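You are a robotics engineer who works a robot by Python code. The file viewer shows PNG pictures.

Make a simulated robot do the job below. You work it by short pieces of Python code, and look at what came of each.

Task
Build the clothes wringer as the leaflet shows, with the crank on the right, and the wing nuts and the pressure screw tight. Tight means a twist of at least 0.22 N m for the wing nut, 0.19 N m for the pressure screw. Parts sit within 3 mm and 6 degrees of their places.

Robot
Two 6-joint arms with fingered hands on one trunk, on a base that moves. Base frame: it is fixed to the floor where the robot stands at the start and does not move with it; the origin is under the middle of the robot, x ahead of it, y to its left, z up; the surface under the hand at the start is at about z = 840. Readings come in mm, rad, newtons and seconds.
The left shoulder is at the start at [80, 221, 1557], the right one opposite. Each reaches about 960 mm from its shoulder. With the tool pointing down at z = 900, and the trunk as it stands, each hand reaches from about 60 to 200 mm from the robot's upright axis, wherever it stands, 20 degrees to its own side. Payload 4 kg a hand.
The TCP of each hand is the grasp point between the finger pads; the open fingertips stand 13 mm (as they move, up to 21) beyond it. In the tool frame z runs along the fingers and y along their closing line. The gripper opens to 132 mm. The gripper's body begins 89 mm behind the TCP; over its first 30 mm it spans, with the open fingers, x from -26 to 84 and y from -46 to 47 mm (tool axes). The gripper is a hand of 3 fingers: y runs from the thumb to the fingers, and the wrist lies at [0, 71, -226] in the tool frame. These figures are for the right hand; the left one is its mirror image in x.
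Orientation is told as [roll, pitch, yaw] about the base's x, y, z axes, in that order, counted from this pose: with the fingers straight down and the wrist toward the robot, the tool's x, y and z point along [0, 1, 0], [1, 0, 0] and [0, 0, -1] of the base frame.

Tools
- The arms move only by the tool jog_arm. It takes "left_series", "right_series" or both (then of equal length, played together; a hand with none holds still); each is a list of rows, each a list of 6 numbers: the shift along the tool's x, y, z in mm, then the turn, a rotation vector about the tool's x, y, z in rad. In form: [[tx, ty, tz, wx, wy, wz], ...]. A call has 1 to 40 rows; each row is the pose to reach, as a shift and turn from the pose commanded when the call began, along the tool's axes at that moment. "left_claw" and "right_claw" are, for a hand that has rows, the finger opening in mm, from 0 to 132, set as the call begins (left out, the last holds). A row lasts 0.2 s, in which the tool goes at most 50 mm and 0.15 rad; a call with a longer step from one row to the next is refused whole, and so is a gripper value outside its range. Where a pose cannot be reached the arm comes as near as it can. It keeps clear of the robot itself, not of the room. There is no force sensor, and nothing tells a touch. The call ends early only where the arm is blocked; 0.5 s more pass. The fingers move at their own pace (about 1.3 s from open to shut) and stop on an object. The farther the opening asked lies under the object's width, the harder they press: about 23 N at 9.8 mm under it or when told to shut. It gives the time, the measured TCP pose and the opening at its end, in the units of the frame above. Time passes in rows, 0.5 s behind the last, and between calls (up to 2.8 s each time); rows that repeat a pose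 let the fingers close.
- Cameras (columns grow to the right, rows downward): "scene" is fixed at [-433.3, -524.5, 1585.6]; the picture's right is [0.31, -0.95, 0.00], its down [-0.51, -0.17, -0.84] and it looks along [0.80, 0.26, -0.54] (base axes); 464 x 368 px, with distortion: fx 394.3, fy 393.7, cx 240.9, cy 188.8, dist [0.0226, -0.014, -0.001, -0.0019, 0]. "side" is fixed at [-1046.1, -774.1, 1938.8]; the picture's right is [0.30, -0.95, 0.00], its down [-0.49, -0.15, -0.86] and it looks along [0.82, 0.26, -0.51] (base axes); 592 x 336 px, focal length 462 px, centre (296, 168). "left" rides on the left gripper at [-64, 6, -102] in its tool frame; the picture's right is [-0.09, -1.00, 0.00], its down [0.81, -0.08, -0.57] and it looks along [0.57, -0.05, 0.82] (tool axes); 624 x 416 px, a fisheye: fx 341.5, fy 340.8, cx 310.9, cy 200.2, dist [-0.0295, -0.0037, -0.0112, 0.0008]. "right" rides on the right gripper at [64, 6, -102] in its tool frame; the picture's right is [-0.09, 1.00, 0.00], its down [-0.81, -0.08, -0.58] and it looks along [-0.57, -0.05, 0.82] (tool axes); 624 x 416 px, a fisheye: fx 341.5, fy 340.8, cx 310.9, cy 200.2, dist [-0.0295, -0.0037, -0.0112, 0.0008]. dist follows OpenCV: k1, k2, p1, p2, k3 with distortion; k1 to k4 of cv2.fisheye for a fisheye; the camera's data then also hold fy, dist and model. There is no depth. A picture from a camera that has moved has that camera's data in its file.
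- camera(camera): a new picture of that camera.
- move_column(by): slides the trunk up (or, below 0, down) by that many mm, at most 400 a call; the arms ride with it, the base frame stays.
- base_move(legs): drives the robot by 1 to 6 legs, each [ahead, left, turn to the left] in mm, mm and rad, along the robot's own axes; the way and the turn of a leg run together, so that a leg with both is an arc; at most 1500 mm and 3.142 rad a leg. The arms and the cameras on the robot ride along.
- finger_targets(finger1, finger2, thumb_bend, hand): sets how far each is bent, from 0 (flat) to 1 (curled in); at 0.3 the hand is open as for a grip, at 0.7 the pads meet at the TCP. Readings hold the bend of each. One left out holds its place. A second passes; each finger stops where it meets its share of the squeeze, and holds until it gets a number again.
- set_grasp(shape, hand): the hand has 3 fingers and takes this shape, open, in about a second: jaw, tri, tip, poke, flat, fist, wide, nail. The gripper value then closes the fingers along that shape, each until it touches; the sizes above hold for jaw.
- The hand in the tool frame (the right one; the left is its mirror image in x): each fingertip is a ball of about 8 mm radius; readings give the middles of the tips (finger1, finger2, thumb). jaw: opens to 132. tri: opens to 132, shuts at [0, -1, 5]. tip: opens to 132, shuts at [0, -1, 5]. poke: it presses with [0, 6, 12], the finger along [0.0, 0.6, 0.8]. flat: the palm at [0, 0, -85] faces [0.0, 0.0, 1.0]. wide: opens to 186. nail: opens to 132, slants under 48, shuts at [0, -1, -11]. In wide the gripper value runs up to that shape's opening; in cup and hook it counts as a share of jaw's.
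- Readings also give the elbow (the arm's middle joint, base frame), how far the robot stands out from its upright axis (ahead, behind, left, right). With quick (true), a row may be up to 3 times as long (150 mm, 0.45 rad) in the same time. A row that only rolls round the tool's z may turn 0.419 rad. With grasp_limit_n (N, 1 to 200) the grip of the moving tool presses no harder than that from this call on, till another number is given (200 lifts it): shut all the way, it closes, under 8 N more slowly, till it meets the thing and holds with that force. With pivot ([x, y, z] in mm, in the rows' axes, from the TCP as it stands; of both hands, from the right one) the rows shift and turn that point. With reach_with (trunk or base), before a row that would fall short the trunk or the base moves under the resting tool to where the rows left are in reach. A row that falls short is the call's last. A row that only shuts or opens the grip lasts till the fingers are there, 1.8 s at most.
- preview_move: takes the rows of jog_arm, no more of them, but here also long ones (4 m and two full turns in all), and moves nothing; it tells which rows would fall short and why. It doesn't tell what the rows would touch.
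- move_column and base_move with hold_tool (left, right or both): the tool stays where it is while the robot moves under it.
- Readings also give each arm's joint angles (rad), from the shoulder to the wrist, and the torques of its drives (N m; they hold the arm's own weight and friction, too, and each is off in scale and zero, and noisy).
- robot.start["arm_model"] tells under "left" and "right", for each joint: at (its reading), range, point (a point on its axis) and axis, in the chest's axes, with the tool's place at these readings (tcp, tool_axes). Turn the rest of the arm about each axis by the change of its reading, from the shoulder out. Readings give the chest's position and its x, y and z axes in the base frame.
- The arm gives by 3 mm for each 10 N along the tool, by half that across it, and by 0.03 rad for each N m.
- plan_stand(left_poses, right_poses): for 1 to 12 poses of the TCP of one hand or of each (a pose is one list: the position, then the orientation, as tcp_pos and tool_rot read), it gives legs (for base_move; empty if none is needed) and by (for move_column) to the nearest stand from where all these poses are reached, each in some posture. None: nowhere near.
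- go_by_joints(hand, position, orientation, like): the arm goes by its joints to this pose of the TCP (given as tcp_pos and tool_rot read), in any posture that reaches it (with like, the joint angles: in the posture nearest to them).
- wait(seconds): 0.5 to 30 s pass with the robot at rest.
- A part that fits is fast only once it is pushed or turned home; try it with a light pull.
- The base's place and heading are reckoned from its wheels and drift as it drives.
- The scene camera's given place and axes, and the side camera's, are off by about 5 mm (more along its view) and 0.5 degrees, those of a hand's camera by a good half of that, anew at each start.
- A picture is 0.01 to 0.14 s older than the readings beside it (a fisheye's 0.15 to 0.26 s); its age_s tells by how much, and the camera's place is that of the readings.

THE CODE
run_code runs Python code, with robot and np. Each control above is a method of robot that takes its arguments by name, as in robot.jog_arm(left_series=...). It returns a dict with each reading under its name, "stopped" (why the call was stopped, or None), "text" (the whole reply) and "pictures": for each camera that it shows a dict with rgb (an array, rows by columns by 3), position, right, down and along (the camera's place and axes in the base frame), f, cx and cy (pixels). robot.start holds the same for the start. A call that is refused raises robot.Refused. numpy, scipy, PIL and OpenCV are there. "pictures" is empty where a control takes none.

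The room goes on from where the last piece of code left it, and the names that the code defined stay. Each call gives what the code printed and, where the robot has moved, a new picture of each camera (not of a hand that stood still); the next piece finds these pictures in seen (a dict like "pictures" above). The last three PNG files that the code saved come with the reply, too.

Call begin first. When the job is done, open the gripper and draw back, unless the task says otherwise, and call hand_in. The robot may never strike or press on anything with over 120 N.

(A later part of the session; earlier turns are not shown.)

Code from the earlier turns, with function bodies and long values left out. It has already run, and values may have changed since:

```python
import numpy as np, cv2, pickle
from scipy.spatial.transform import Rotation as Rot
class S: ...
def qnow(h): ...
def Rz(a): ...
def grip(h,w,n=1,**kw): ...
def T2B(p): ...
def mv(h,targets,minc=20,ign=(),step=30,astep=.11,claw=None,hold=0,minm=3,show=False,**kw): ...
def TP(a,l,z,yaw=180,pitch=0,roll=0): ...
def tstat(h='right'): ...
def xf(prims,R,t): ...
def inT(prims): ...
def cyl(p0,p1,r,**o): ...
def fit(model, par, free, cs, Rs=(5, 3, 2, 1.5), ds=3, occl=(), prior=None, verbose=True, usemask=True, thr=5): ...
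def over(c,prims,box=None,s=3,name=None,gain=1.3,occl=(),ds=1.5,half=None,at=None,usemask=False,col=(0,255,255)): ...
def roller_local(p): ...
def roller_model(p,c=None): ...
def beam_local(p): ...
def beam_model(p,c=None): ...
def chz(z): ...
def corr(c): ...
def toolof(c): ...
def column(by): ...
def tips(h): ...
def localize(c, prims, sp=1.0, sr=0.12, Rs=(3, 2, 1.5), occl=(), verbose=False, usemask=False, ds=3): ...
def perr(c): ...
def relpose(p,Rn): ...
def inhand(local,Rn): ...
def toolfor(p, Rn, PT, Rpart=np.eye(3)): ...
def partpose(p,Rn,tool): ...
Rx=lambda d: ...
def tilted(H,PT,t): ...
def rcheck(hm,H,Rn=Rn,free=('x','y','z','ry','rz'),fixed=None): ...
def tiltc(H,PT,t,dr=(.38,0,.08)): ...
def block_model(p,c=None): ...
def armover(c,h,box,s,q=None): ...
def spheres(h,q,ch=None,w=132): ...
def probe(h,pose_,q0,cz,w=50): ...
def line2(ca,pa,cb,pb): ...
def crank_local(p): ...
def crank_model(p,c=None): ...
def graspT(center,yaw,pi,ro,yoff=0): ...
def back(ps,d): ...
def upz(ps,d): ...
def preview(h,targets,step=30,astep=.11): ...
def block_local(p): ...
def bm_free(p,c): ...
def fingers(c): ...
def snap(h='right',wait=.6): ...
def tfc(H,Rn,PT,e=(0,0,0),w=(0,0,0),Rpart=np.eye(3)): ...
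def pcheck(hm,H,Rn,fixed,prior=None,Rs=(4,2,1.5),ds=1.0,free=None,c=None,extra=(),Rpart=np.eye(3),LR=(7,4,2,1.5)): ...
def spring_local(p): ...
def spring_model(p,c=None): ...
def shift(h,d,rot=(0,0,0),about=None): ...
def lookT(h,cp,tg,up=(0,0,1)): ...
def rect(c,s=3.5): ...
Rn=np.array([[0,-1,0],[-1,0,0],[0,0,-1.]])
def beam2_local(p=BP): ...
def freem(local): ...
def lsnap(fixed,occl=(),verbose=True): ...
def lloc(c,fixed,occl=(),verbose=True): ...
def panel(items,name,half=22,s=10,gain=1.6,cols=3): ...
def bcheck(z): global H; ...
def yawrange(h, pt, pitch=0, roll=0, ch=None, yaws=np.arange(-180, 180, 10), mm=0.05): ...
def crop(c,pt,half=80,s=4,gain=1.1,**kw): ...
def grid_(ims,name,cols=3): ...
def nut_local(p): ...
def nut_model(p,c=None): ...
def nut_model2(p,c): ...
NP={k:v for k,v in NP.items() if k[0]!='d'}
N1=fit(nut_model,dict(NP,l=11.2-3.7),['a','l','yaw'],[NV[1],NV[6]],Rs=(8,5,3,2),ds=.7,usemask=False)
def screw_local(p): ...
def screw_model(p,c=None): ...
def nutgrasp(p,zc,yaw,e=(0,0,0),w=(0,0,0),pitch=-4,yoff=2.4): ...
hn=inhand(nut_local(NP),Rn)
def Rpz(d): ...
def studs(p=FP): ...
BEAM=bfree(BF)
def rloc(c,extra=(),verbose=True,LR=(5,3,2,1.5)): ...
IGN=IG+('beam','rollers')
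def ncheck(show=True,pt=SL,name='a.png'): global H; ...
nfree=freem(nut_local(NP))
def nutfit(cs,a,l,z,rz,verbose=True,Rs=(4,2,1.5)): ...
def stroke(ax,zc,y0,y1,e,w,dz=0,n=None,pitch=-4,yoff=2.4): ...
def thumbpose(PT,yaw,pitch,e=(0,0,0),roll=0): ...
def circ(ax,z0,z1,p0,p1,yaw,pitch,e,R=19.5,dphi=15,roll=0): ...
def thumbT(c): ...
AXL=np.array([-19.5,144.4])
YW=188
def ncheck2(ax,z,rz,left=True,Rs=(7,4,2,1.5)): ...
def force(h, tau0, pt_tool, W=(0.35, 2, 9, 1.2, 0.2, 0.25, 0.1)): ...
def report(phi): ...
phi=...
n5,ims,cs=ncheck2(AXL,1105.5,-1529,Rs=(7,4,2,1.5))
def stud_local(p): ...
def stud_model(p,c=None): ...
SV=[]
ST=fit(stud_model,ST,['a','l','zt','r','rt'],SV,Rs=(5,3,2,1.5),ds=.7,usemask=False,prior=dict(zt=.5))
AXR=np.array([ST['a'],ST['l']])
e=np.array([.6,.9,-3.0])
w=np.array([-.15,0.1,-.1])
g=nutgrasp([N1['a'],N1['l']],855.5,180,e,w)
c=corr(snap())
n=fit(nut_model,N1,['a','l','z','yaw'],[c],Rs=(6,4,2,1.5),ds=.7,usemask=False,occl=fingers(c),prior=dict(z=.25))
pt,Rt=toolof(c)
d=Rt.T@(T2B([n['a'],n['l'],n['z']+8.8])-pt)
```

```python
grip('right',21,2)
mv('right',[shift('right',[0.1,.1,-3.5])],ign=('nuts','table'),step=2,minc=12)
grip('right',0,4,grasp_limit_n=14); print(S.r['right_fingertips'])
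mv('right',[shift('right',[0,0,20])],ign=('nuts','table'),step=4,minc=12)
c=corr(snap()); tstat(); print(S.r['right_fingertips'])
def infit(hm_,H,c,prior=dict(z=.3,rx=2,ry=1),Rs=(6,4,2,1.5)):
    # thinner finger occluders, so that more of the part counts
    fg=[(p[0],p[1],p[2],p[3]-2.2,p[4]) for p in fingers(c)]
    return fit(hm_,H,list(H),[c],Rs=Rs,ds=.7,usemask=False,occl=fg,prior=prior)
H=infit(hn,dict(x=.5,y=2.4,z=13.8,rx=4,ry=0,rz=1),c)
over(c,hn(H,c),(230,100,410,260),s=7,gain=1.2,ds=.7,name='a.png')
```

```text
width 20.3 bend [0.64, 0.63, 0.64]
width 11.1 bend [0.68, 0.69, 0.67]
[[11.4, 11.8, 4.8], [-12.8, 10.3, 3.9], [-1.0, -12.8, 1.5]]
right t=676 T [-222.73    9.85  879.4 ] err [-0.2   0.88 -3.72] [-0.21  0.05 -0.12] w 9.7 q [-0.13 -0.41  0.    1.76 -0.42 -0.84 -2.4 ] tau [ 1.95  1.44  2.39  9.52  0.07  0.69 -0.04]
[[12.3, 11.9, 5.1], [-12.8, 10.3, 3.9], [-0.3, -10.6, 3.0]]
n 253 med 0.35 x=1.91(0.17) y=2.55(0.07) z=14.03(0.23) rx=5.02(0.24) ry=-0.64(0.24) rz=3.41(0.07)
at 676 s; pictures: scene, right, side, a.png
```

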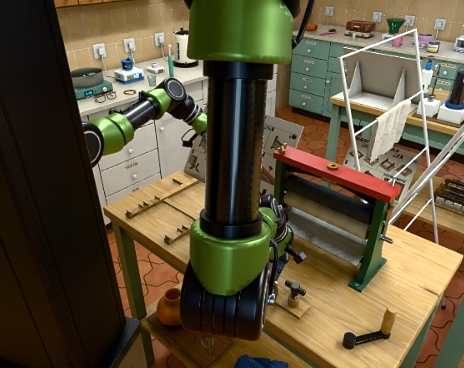

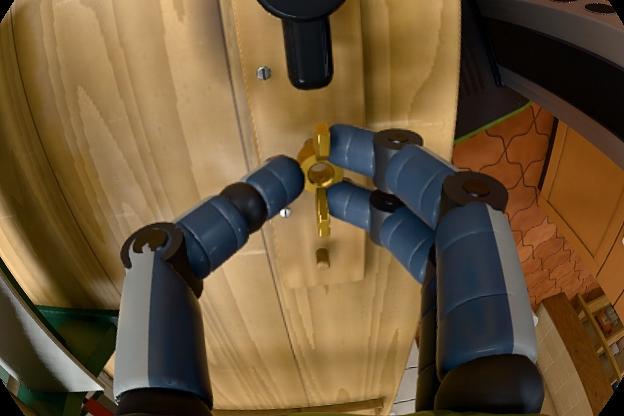

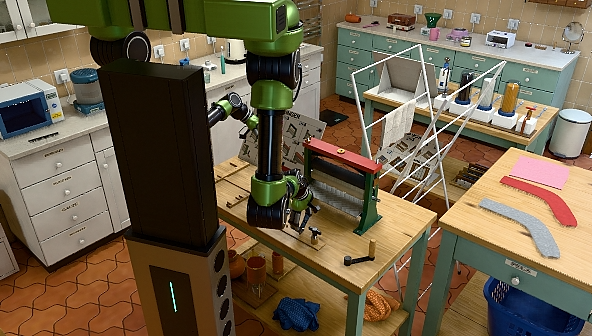

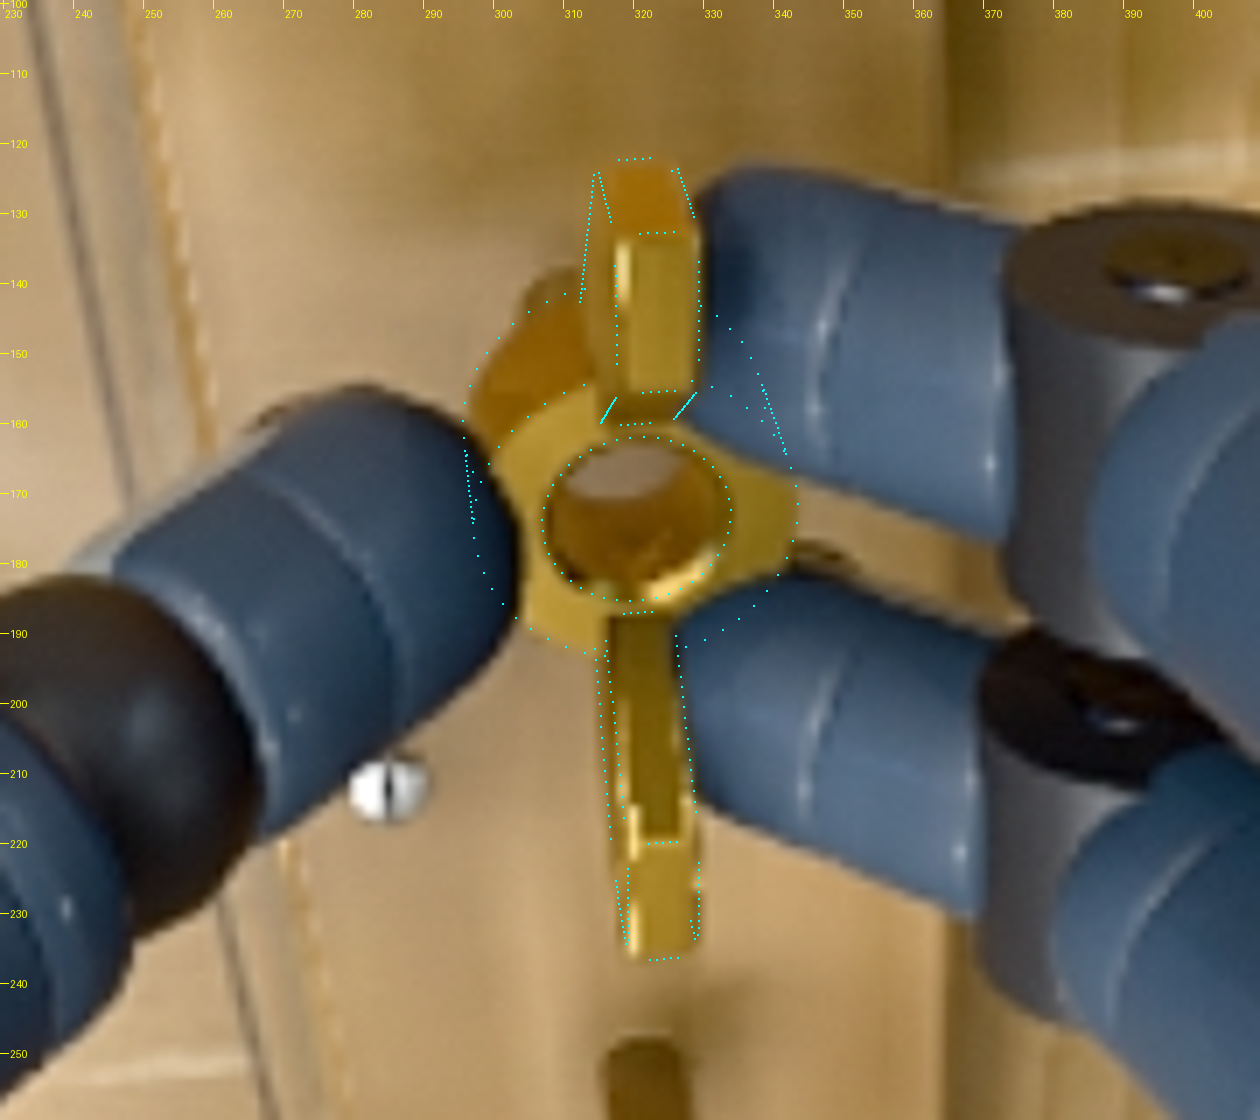

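```python
S.obs.pop('nuts')
e=np.array([-.8,.6,-4.2]); w=np.array([0,-.08,-.12])
tg=tfc(H,Rn,[AXR[0],AXR[1],1131],e,w,Rpart=Rz(-26))
path=[TP(-215,10,960,178,-4),TP(-180,10,1060,172,-4),TP(-120,0,1165,168,-4),TP(-40,-90,1178,160,-4),upz(tg,20)]
mv('right',path,minm=2,show=True); mv('right',[tg],ign=IGN,minm=2,step=5,show=True)
def ncheckR():
    global H
    cr=corr(snap()); H=infit(hn,H,cr,Rs=(4,2,1.5),prior=dict(z=.15,rx=2,ry=1))
    c2=rloc(cr,hn(H,cr)); perr(c2); P,Rp=partpose(H,Rn,toolof(c2)); print('nut',P,'d',P[:2]-AXR,np.degrees(Rot.from_matrix(Rp@Rz(26)).as_rotvec())); tstat()
    return over(c2,hn(H,c2)+stud_model(ST),(250,100,390,240),s=6,gain=1.2,ds=1.5,occl=fingers(c2)),P,Rp
im,P,Rp=ncheckR(); im.save('a.png')
```

```text
{'table': 55, 'parts': 247, 'postL': 140, 'postR': 28, 'tray': 81, 'rollers': 77, 'rack': 197, 'screw': 20, 'crank': 189, 'table2': 415, 'beam': 49, 'nutL': 124, 'leaf': 274, 'other': 174, 'lim': 12}
{'table': 295, 'parts': 452, 'postL': 244, 'postR': 8, 'tray': 210, 'rollers': 57, 'rack': 197, 'screw': 257, 'crank': 276, 'table2': 400, 'beam': 29, 'nutL': 231, 'leaf': 357, 'other': 315, 'lim': 13}
n 249 med 0.3 x=1.83(0.12) y=2.84(0.07) z=14.06(0.13) rx=2.14(0.23) ry=0.15(0.23) rz=2.84(0.07)
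n 144 med 0.16 x=1.45(0.10) y=-0.55(0.09) z=-0.02(0.21) rx=-0.01(0.03) ry=-0.02(0.03) rz=-0.00(0.02)
tool T [  27.37 -146.71 1144.09] minus cmd [ 1.28 -0.88 -4.85] [ 0.08 -0.01 -0.23]
nut [  22.86 -146.92 1130.35] d [ 1.82 -1.26] [0.57 3.02 0.48]
right t=683 T [  26.95 -146.48 1144.2 ] err [ 0.85 -0.65 -4.74] [ 0.04 -0.09 -0.28] w 9.7 q [ 0.47  0.25  0.    1.88 -0.2  -1.55 -2.86] tau [ 2.32 14.91  2.14  9.42  0.28  0.89 -0.15]
at 683 s; pictures: scene, right, side, a.png
```

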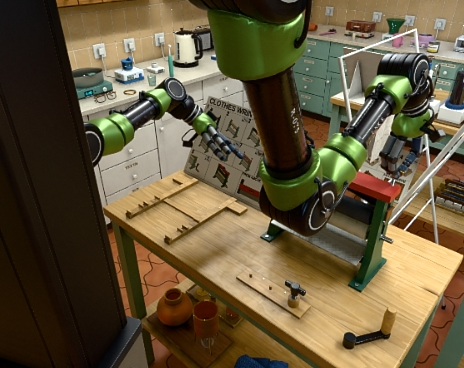

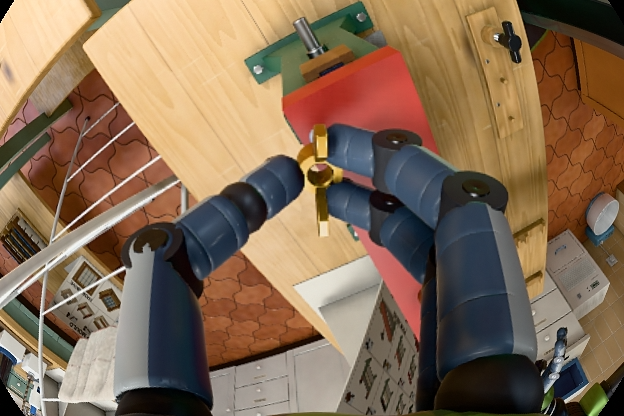

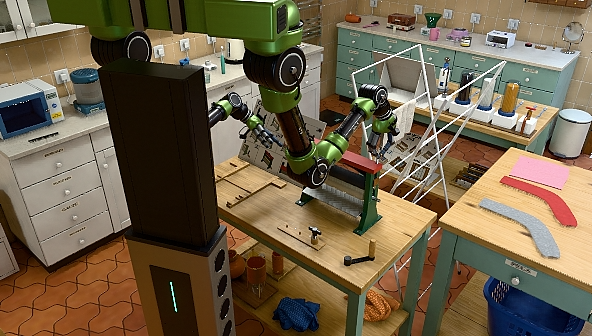

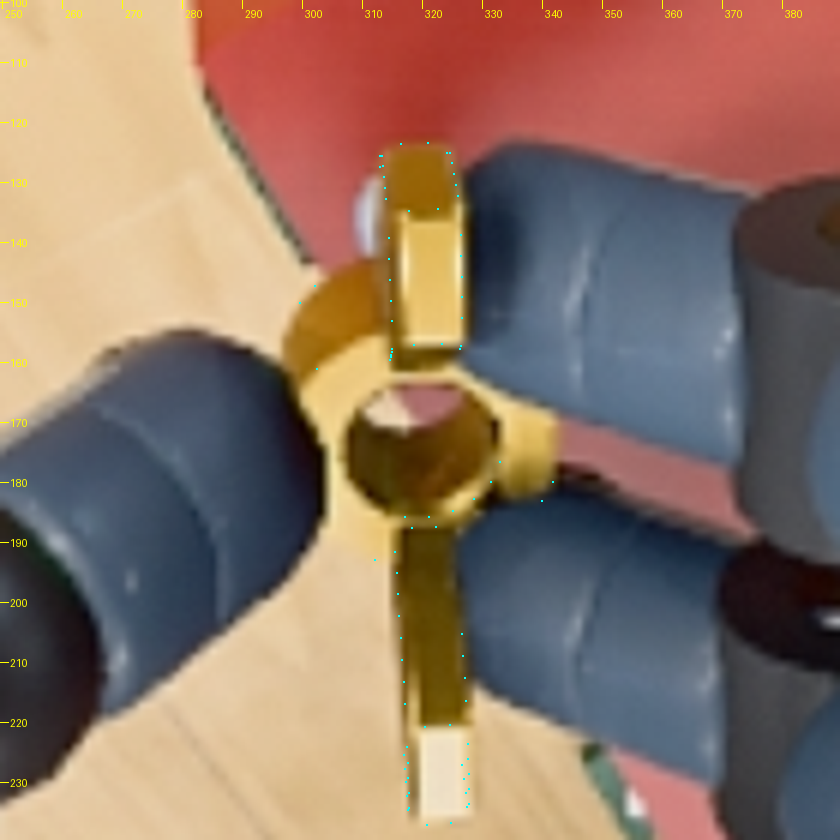

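```python
mv('right',[shift('right',[AXR[0]-P[0],AXR[1]-P[1],-2],rot=(-.5,-2.0,0),about=P)],ign=IGN,minm=2,step=1.5)
im,P,Rp=ncheckR(); im.save('a.png')
```

```text
n 250 med 0.24 x=1.87(0.11) y=2.89(0.07) z=14.07(0.13) rx=1.91(0.22) ry=0.39(0.22) rz=2.89(0.06)
n 147 med 0.15 x=1.16(0.10) y=-1.37(0.08) z=-0.27(0.18) rx=-0.03(0.03) ry=-0.02(0.03) rz=0.02(0.02)
tool T [  24.27 -144.82 1142.83] minus cmd [ 0.66 -0.41 -4.2 ] [-0.15  0.14 -0.21]
nut [  20.14 -145.24 1128.95] d [-0.89  0.43] [-0.31  1.47  0.45]
right t=685 T [  21.2  -143.52 1143.3 ] err [-2.42  0.89 -3.73] [-0.13  0.14 -0.18] w 9.7 q [ 0.46  0.22  0.    1.91 -0.21 -1.52 -2.85] tau [ 1.86 14.13  2.34  9.42  0.24  0.82 -0.08]
at 685 s; pictures: scene, right, side, a.png
```

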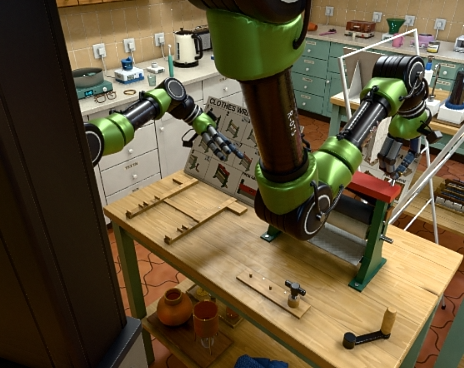

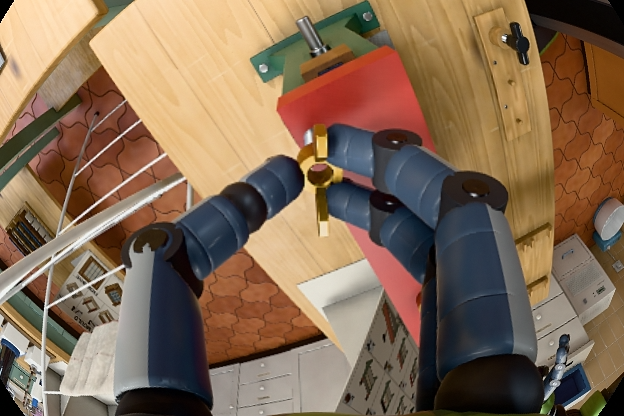

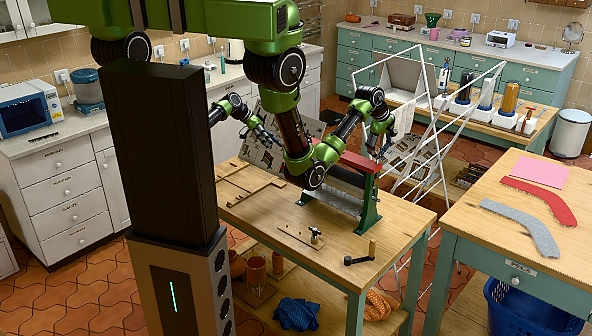

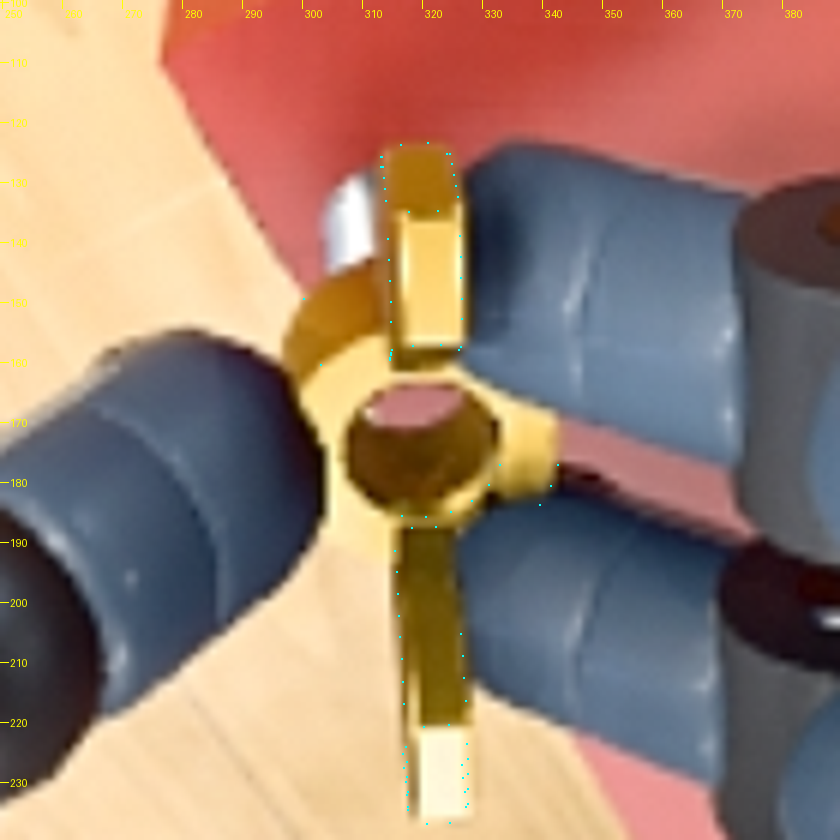

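```python
mv('right',[shift('right',[.8,-.35,-.5])],ign=IGN,minm=2)
mv('right',[shift('right',[0,0,-6.5])],ign=IGN,minm=2,step=1)
im,P,Rp=ncheckR(); im.save('a.png')
```

```text
n 255 med 0.27 x=1.91(0.12) y=2.72(0.07) z=14.11(0.13) rx=2.25(0.22) ry=0.58(0.23) rz=3.08(0.07)
n 144 med 0.16 x=1.34(0.09) y=0.08(0.09) z=-0.32(0.20) rx=-0.00(0.03) ry=-0.02(0.03) rz=0.04(0.02)
tool T [  24.39 -145.9  1135.85] minus cmd [-0.02 -1.14 -4.18] [-0.11  0.07 -0.22]
nut [  20.42 -146.41 1121.92] d [-0.62 -0.74] [-0.58  1.18  0.26]
right t=688 T [  22.54 -145.12 1135.1 ] err [-1.87 -0.35 -4.93] [-0.13  0.14 -0.18] w 9.8 q [ 0.46  0.21  0.    1.9  -0.21 -1.5  -2.85] tau [ 1.6  14.    2.27  9.52  0.38  0.71 -0.03]
at 688 s; pictures: scene, right, side, a.png
```

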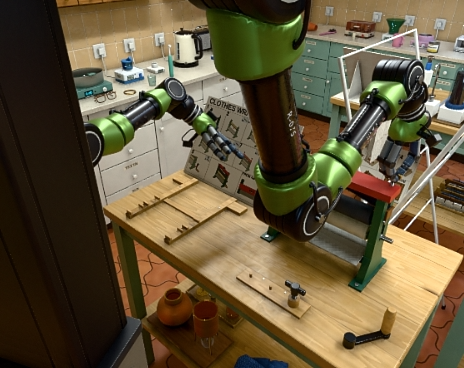

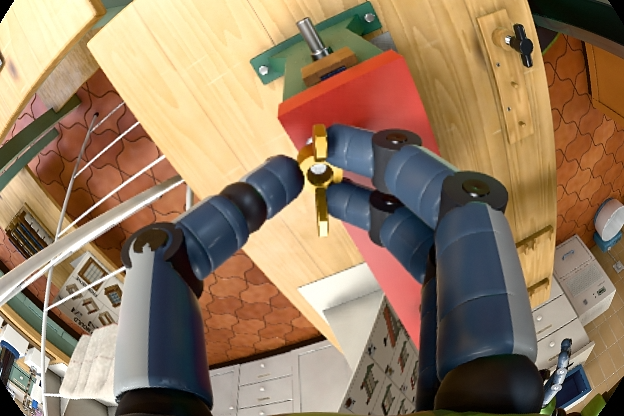

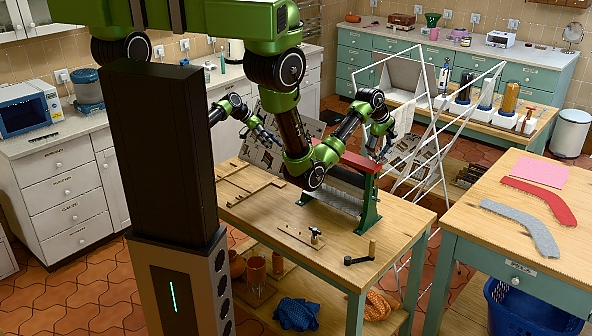

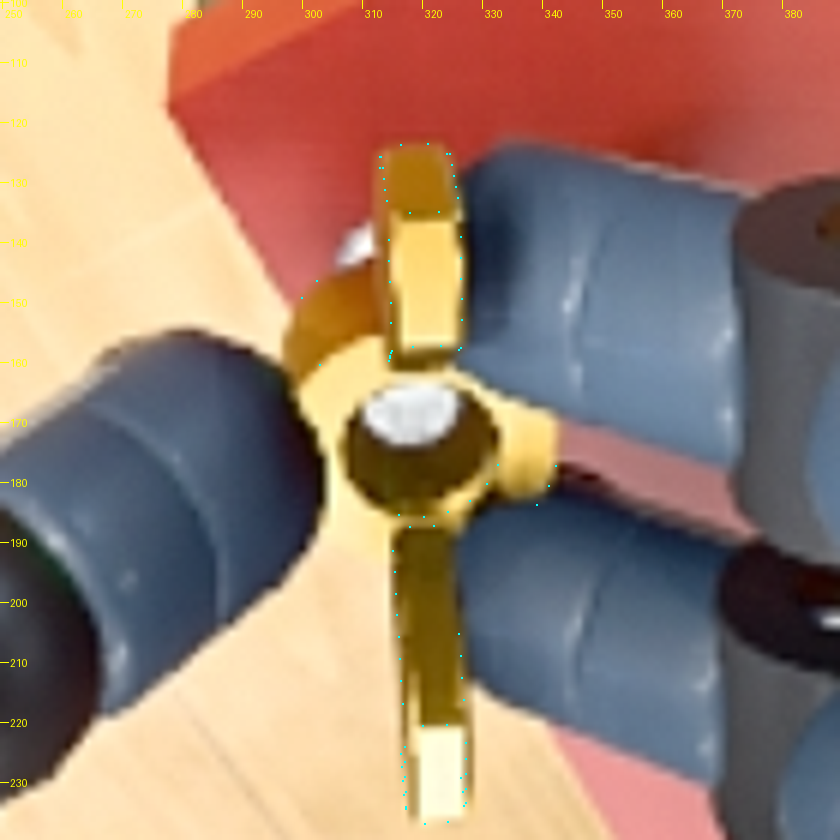

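```python
mv('right',[shift('right',[0,0,-8])],ign=IGN,minm=2,step=1.5); tstat()
grip('right',28,4)
cr=corr(snap()); c2=rloc(cr,nut_model(dict(NP,a=AXR[0],l=AXR[1],z=1111,yaw=-26))); e,w=perr(c2); tstat()
n0=fit(nfree,dict(a=AXR[0],l=AXR[1],z=1111,rx=0,ry=0,rz=-26),['a','l','z','rz'],[c2],Rs=(6,4,2,1.5),ds=.7,usemask=False,prior=dict(a=.05,l=.05,z=2),occl=BEAM+stud_model(ST)+fingers(c2))
over(c2,nfree(n0)+stud_model(ST),(240,100,400,260),s=6,gain=1.1,ds=1.5,name='a.png')
```

```text
right t=690 T [  23.52 -144.36 1127.9 ] err [-0.89  0.4  -4.13] [-0.13  0.14 -0.18] w 9.8 q [ 0.46  0.21  0.    1.88 -0.21 -1.48 -2.85] tau [ 1.17 14.44  2.42  9.36  0.48  1.31  0.14]
width 28.0 bend [0.62, 0.61, 0.61]
n 169 med 0.18 x=2.29(0.09) y=-0.60(0.07) z=-0.32(0.15) rx=-0.03(0.03) ry=-0.03(0.03) rz=-0.01(0.02)
tool T [  25.34 -145.68 1127.94] minus cmd [ 0.93 -0.92 -4.08] [-0.08  0.16 -0.2 ]
right t=692 T [  23.43 -143.64 1128.4 ] err [-0.99  1.12 -3.63] [-0.13  0.14 -0.18] w 28.0 q [ 0.46  0.21  0.    1.89 -0.21 -1.48 -2.85] tau [ 1.78 14.03  2.26  9.52  0.23  0.84 -0.06]
n 342 med 0.42 a=21.02(0.02) l=-145.69(0.04) z=1110.70(0.10) rz=-26.16(0.07)
at 692 s; pictures: scene, right, side, a.png
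```

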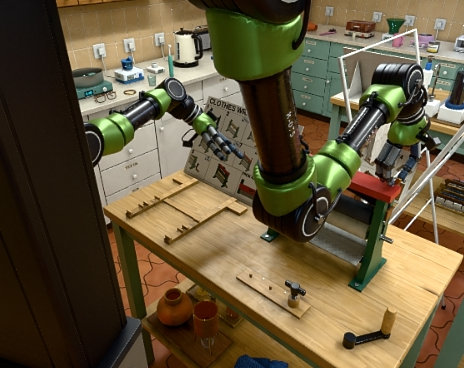

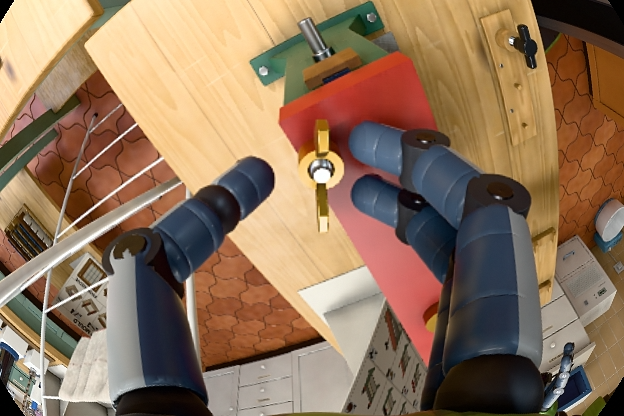

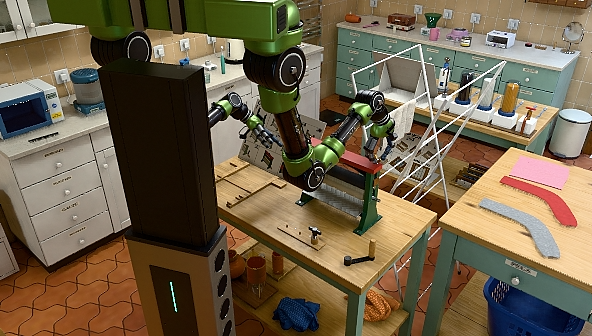

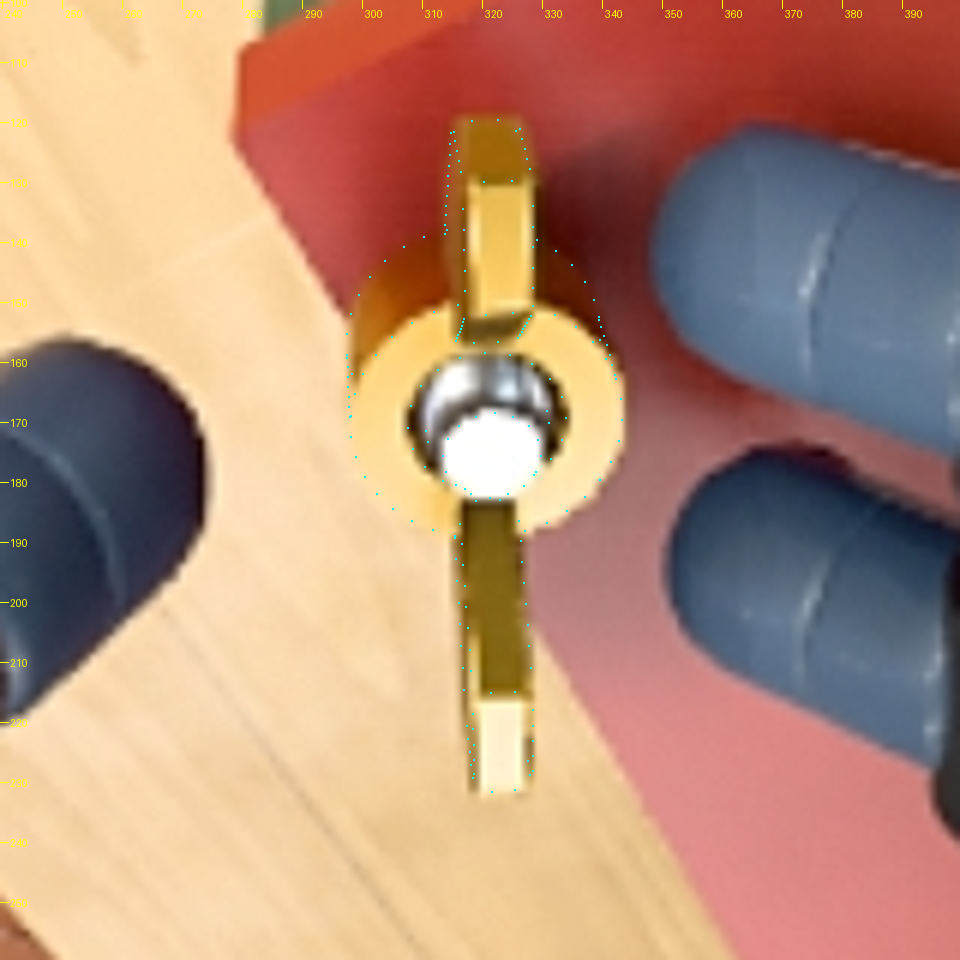

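```python
e=np.array([.7,-.9,-3.9]); w=np.array([-.05,.05,-.2])
g=nutgrasp(AXR,1119.2,154,e,w,yoff=2.4); g=(g[0]-g[1][:,0]*1.0,g[1])
def sh(p): return (p[0]-p[1][:,0]*1.0,p[1])
mv('right',[g],ign=IGN,minm=2,step=2)
grip('right',0,4,grasp_limit_n=14); tstat()
mv('right',[sh(p) for p in [nutgrasp(AXR,1118.3,154,e,w)]+stroke(AXR,1118.3,154,100,e,w,dz=-.3)],ign=IGN,minm=2); tstat()
grip('right',30,3)
cr=corr(snap()); c2=rloc(cr,nut_model(dict(NP,a=AXR[0],l=AXR[1],z=1111,yaw=-78))); perr(c2)
n1=fit(nfree,dict(a=AXR[0],l=AXR[1],z=1110.6,rx=0,ry=0,rz=-78),['a','l','z','rz'],[c2],Rs=(6,4,2,1.5),ds=.7,usemask=False,prior=dict(a=.05,l=.05,z=2),occl=BEAM+stud_model(ST)+fingers(c2))
over(c2,nfree(n1)+stud_model(ST),(240,100,400,260),s=6,gain=1.1,ds=1.5,name='a.png')
mv('right',[shift('right',[0,0,25])],ign=IGN,minm=0,step=10)
mv('right',[TP(15,-143,1162,120,-2),TP(0,-140,1165,150,0)],ign=IGN,minm=0)
grip('right',132,3,grasp_limit_n=200)
for yaw in (150,160,168):
    print(yaw,end=' '); probe('right',thumbpose([21+19,-145,1126],yaw,0),qnow('right'),1578,132); probe('right',thumbpose([21,-145+19,1126],yaw,0),qnow('right'),1578,132)
```

```text
width 7.8 bend [0.68, 0.7, 0.67]
right t=695 T [  23.76 -144.92 1121.7 ] err [ 0.57  0.13 -5.52] [0.05 0.27 0.22] w 7.8 q [ 0.46  0.21  0.    1.87 -0.23 -1.49 -2.8 ] tau [ 2.12 13.32  2.47  9.92  0.26  0.32 -0.09]
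right t=697 T [  20.86 -148.79 1122.3 ] err [-0.92 -1.54 -3.72] [ 0.08 -0.28 -0.  ] w 8.1 q [ 0.4   0.3   0.    1.74 -0.64 -1.85 -1.98] tau [ 0.93 14.25  2.34  8.7  -0.01 -0.6  -0.37]
width 31.3 bend [0.61, 0.61, 0.6]
n 195 med 0.18 x=0.65(0.08) y=-0.81(0.07) z=-0.28(0.10) rx=-0.02(0.03) ry=-0.01(0.03) rz=-0.01(0.02)
tool T [  22.46 -148.46 1121.62] minus cmd [ 0.68 -1.21 -4.4 ] [ 0.14 -0.21  0.06]
n 294 med 0.32 a=21.08(0.05) l=-145.89(0.02) z=1110.57(0.10) rz=-77.06(0.09)
width 130.8 bend [0.3, 0.3, 0.3]
150 [ -24.95 -107.5  1130.  ] 1578 [ 0.33  0.08  0.    2.05 -0.37 -1.53 -2.64]  {'postR': -1, 'rollers': 41, 'beam': 13, 'lim': 36}
[ -43.95  -88.5  1130.  ] 1578 [ 0.27  0.03  0.    2.1  -0.41 -1.55 -2.6 ]  {'postR': 0, 'rollers': 38, 'beam': 10, 'lim': 40}
160 [ -30.48 -119.35 1130.  ] 1578 [ 0.39  0.05  0.    2.09 -0.23 -1.47 -2.83]  {'postR': -1, 'rollers': 41, 'beam': 13, 'lim': 16}
[ -49.48 -100.35 1130.  ] 1578 [ 0.33  0.    0.    2.14 -0.27 -1.49 -2.79]  {'postR': 0, 'rollers': 38, 'beam': 10, 'lim': 21}
168 [ -33.36 -129.41 1130.  ] 1578 [ 0.44  0.03  0.    2.1  -0.11 -1.45 -3.  ]  {'postR': -1, 'rollers': 41, 'beam': 13, 'lim': 0}
[ -52.36 -110.41 1130.  ] 1578 [ 0.39 -0.02  0.    2.16 -0.15 -1.46 -2.95]  {'postR': 0, 'rollers': 38, 'beam': 10, 'lim': 5}
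at 705 s; pictures: scene, right, side, a.png
```

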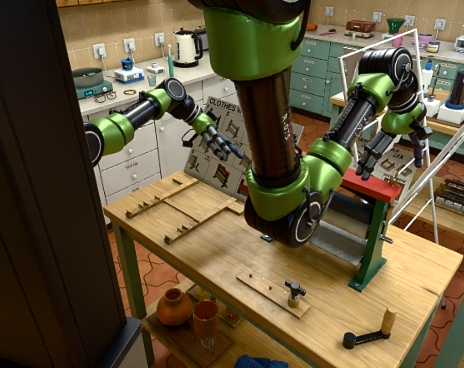

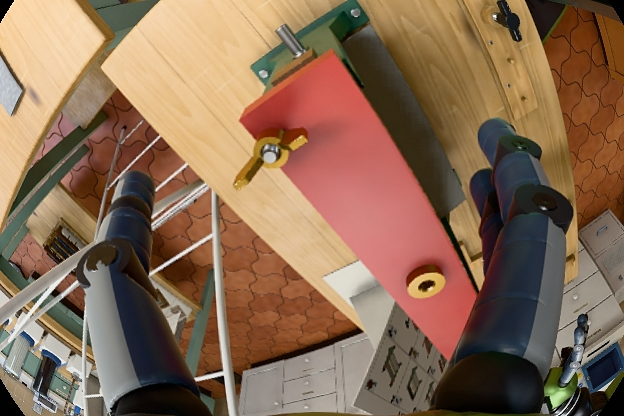

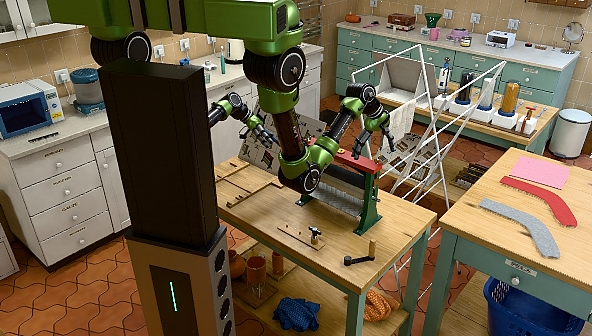

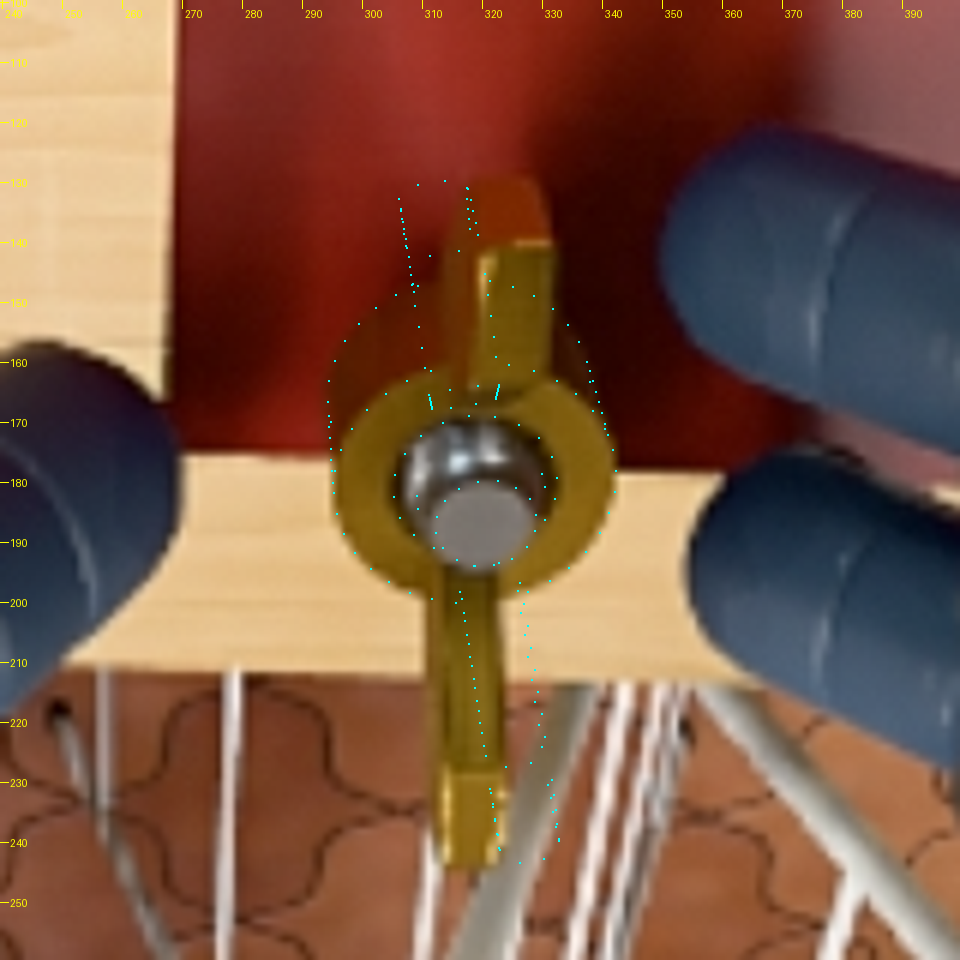

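```python
YW=155; e=np.array([.8,-.7,-3.9])
s0=circ(AXR,1126,1126,93,93,YW,0,e)[0]
mv('right',[upz(s0,35)],ign=IGN); mv('right',[s0],ign=IGN,step=6)
def ncheck3(ax,z,rz,Rs=(7,4,2,1.5),half=63):
    cr=corr(snap()); guess=nfree(dict(a=ax[0],l=ax[1],z=z,rx=0,ry=0,rz=rz)); c2=rloc(cr,guess,verbose=False); perr(c2); tstat(); t=thumbT(c2)
    print('thumb',t,'R %.1f phi %.1f'%(np.hypot(*(t[:2]-ax)),np.degrees(np.arctan2(t[1]-ax[1],t[0]-ax[0]))),'tip',c2['tips'][2])
    n=fit(nfree,dict(a=ax[0],l=ax[1],z=z,rx=0,ry=0,rz=rz),['a','l','z','rz'],[c2],Rs=Rs,ds=.7,usemask=False,prior=dict(a=.03,l=.03,z=2),occl=BEAM+stud_model(ST)+fingers(c2))
    return n,over(c2,nfree(n),at=T2B([ax[0],ax[1],1120]),half=half,s=5,ds=2)
n,i0=ncheck3(AXR,1110.5,-87); tau0=np.array(S.r['right_joint torques'])
phi=93
mv('right',circ(AXR,1126,1124.7,phi,-300,YW,0,e,R=19.2),ign=IGN,hold=1); phi=-300; report(phi)
n,i1=ncheck3(AXR,1109,phi-120.5)
grid_([i0,i1],'a.png',2)
```

```text
tool T [ -48.87  -94.37 1129.99] minus cmd [-0.11 -0.58 -3.91] [-0.09  0.05 -0.24]
right t=708 T [ -50.27  -93.15 1131.  ] err [-1.51  0.64 -2.9 ] [-0.06  0.15 -0.29] w 130.8 q [ 0.3   0.    0.    2.14 -0.34 -1.52 -2.69] tau [ 1.99  9.45  2.39  9.4   0.09  0.84 -0.09]
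thumb [  18.96 -126.36 1126.17] R 19.4 phi 96.1 tip [0.0, -75.0, 3.8]
n 394 med 0.39 a=21.03(0.03) l=-145.83(0.02) z=1110.98(0.06) rz=-87.45(0.08)
phi -300 F [ 3.82 -2.1  -0.78] Ft 4.4 lag 2.5 tip [0.0, -75.0, 3.8] [ 3.04 10.64  2.35  9.82 -0.24  1.63 -0.18]
tool T [ -38.63  -96.2  1128.22] minus cmd [-0.49  0.44 -4.38] [-0.07  0.24 -0.18]
right t=715 T [ -39.83  -96.37 1128.2 ] err [-1.69  0.27 -4.4 ] [-0.01  0.26 -0.23] w 130.9 q [ 0.31  0.02  0.    2.1  -0.33 -1.51 -2.69] tau [ 2.73 10.59  2.25  9.88 -0.51  1.36 -0.21]
thumb [  29.23 -128.12 1124.17] R 19.4 phi 65.0 tip [0.0, -75.0, 3.8]
n 295 med 0.39 a=21.03(0.03) l=-145.75(0.02) z=1109.86(0.06) rz=-424.47(0.10)
at 715 s; pictures: scene, right, side, a.png
```

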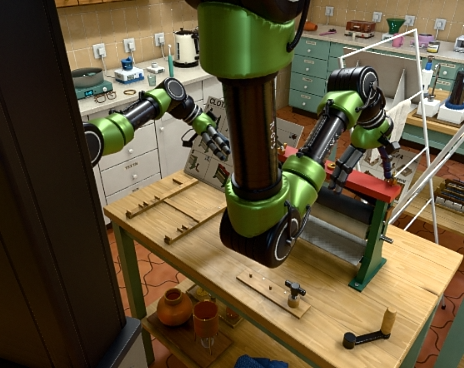

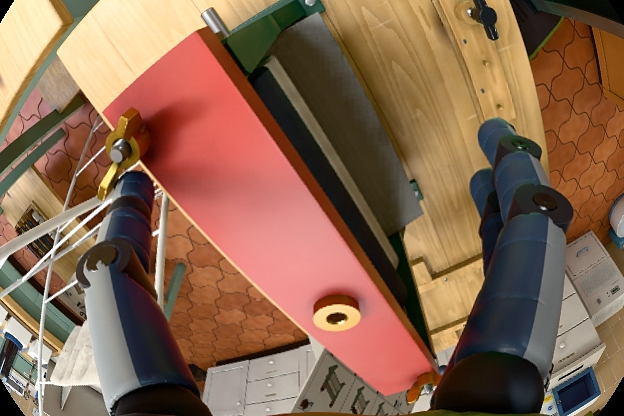

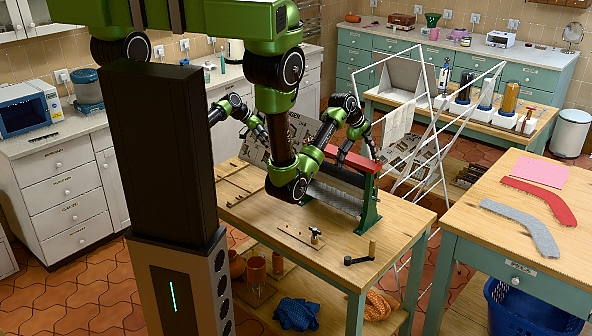

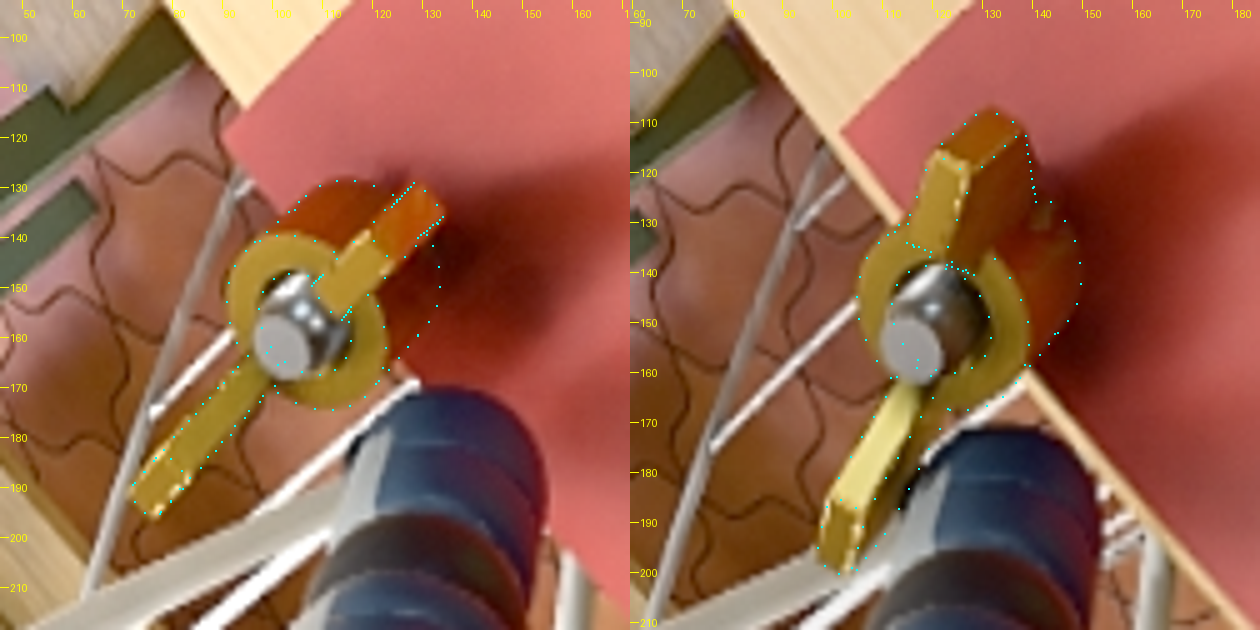

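```python
mv('right',circ(AXR,1124.7,1123.3,phi,-1020,YW,0,e,R=19.2),ign=IGN,hold=1); phi=-1020; report(phi)
n,i0=ncheck3(AXR,1106.9,phi-124)
for k in range(28):
    mv('right',circ(AXR,1123.3,1123.3,phi,phi-20,YW,0,e,R=19.2,dphi=10)[1:],ign=IGN); phi-=20
    if report(phi)>7.5: break
n,i1=ncheck3(AXR,1105.8,phi-118)
grid_([i0,i1],'a.png',2)
```

```text
phi -1020 F [ 1.91 -2.41  0.31] Ft 2.9 lag 3.5 tip [-0.3, -75.4, 2.5] [ 3.19 11.61  2.14  9.68 -0.44  1.29 -0.24]
tool T [ -38.28  -96.76 1126.84] minus cmd [-0.14 -0.12 -4.36] [ 0.    0.21 -0.18]
right t=727 T [ -39.64  -94.55 1126.8 ] err [-1.5   2.09 -4.4 ] [-0.08  0.23 -0.29] w 131.2 q [ 0.32  0.02  0.    2.1  -0.33 -1.5  -2.69] tau [ 2.5  10.71  2.45  9.73 -0.48  1.46 -0.1 ]
thumb [  30.61 -129.05 1121.68] R 19.2 phi 60.0 tip [-0.1, -76.1, 4.9]
n 294 med 0.37 a=21.03(0.03) l=-145.76(0.02) z=1107.29(0.06) rz=-1148.63(0.09)
phi -1040 F [ 1.88 -1.87 -0.26] Ft 2.6 lag 2.1 tip [-0.1, -76.1, 4.9] [ 2.89 11.05  2.24  9.35 -0.3   1.22 -0.19]
phi -1060 F [ 1.47 -3.05 -0.5 ] Ft 3.4 lag 2.8 tip [0.1, -73.9, 5.0] [ 3.53 11.06  2.49  9.28 -0.56  1.08 -0.26]
phi -1080 F [-0.3  -2.89  1.  ] Ft 2.9 lag 2.8 tip [-0.2, -75.6, 3.2] [ 3.34 10.66  2.38  9.27 -0.78  0.88 -0.24]
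phi -1100 F [-0.61 -3.   -0.65] Ft 3.0 lag 1.7 tip [0.5, -74.5, 4.1] [ 3.6   9.31  2.3   9.22 -0.6   0.6  -0.26]
phi -1120 F [-1.85 -2.46 -1.27] Ft 3.1 lag 0.4 tip [0.0, -76.0, 4.0] [ 3.53  8.25  2.31  9.27 -0.39  0.23 -0.25]
phi -1140 F [-4.27 -0.36  0.35] Ft 3.9 lag -0.0 tip [0.5, -75.9, 3.0] [ 2.38  7.62  2.5   9.08 -0.23 -0.13 -0.1 ]
phi -1160 F [-4.57  0.93  0.91] Ft 4.3 lag -0.9 tip [0.5, -75.9, 3.0] [ 1.83  7.72  2.32  9.45  0.08 -0.14 -0.03]
phi -1180 F [-4.56  2.24  0.77] Ft 4.9 lag -1.6 tip [0.7, -76.1, 4.5] [ 1.1   7.95  2.18  9.02  0.4  -0.15 -0.05]
phi -1200 F [-2.21  2.42  0.13] Ft 3.1 lag -1.9 tip [-0.3, -74.8, 4.2] [0.82 7.34 2.1  9.02 0.52 0.35 0.01]
phi -1220 F [-2.99  3.06  1.29] Ft 4.3 lag -1.0 tip [-0.3, -74.5, 3.9] [0.57 7.33 2.24 9.53 0.62 0.34 0.01]
phi -1240 F [-0.69  2.41 -0.7 ] Ft 2.5 lag -0.3 tip [-0.3, -74.5, 3.9] [0.96 7.75 2.27 9.36 0.74 0.6  0.04]
phi -1260 F [-0.17  2.66 -0.37] Ft 2.7 lag -1.0 tip [-0.5, -75.1, 5.1] [ 0.81  8.84  2.46  9.41  0.84  0.79 -0.03]
phi -1280 F [1.43 2.88 0.37] Ft 3.2 lag 0.4 tip [-0.1, -73.6, 3.7] [0.49 9.82 2.43 9.43 0.75 1.25 0.11]
phi -1300 F [ 3.19  2.97 -0.7 ] Ft 4.3 lag 2.1 tip [-0.2, -75.7, 4.8] [ 0.44 10.09  2.25  9.27  0.91  1.55  0.11]
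phi -1320 F [3.29 1.65 0.02] Ft 3.7 lag 2.5 tip [0.1, -74.8, 4.1] [ 0.94 10.61  2.21  9.15  0.44  1.65  0.07]
phi -1340 F [ 5.13 -0.74 -2.57] Ft 4.9 lag 1.3 tip [0.1, -74.8, 4.1] [ 2.41 10.95  2.27  9.31  0.28  1.71 -0.09]
phi -1360 F [ 5.81 -0.41  0.09] Ft 5.8 lag 2.3 tip [-0.6, -74.3, 4.6] [ 1.79 11.64  2.51  9.15 -0.1   2.24  0.01]
phi -1380 F [ 8.41 -3.64 -1.02] Ft 9.1 lag 4.3 tip [-0.6, -74.3, 4.6] [ 3.53 12.73  2.29  9.56 -0.64  2.67 -0.18]
tool T [ -39.19  -95.54 1127.25] minus cmd [-1.05  1.1  -3.95] [ 0.01  0.33 -0.24]
right t=744 T [ -40.26  -94.38 1128.4 ] err [-2.12  2.26 -2.8 ] [-0.01  0.26 -0.23] w 130.1 q [ 0.31  0.02  0.    2.1  -0.33 -1.5  -2.69] tau [ 4.01 13.26  2.04  9.75 -0.81  2.53 -0.21]
thumb [  27.85 -127.05 1122.46] R 19.8 phi 69.9 tip [-0.1, -74.1, 4.4]
n 278 med 0.29 a=21.04(0.03) l=-145.75(0.02) z=1106.06(0.06) rz=-1498.30(0.11)
at 745 s; pictures: scene, side, a.png
```

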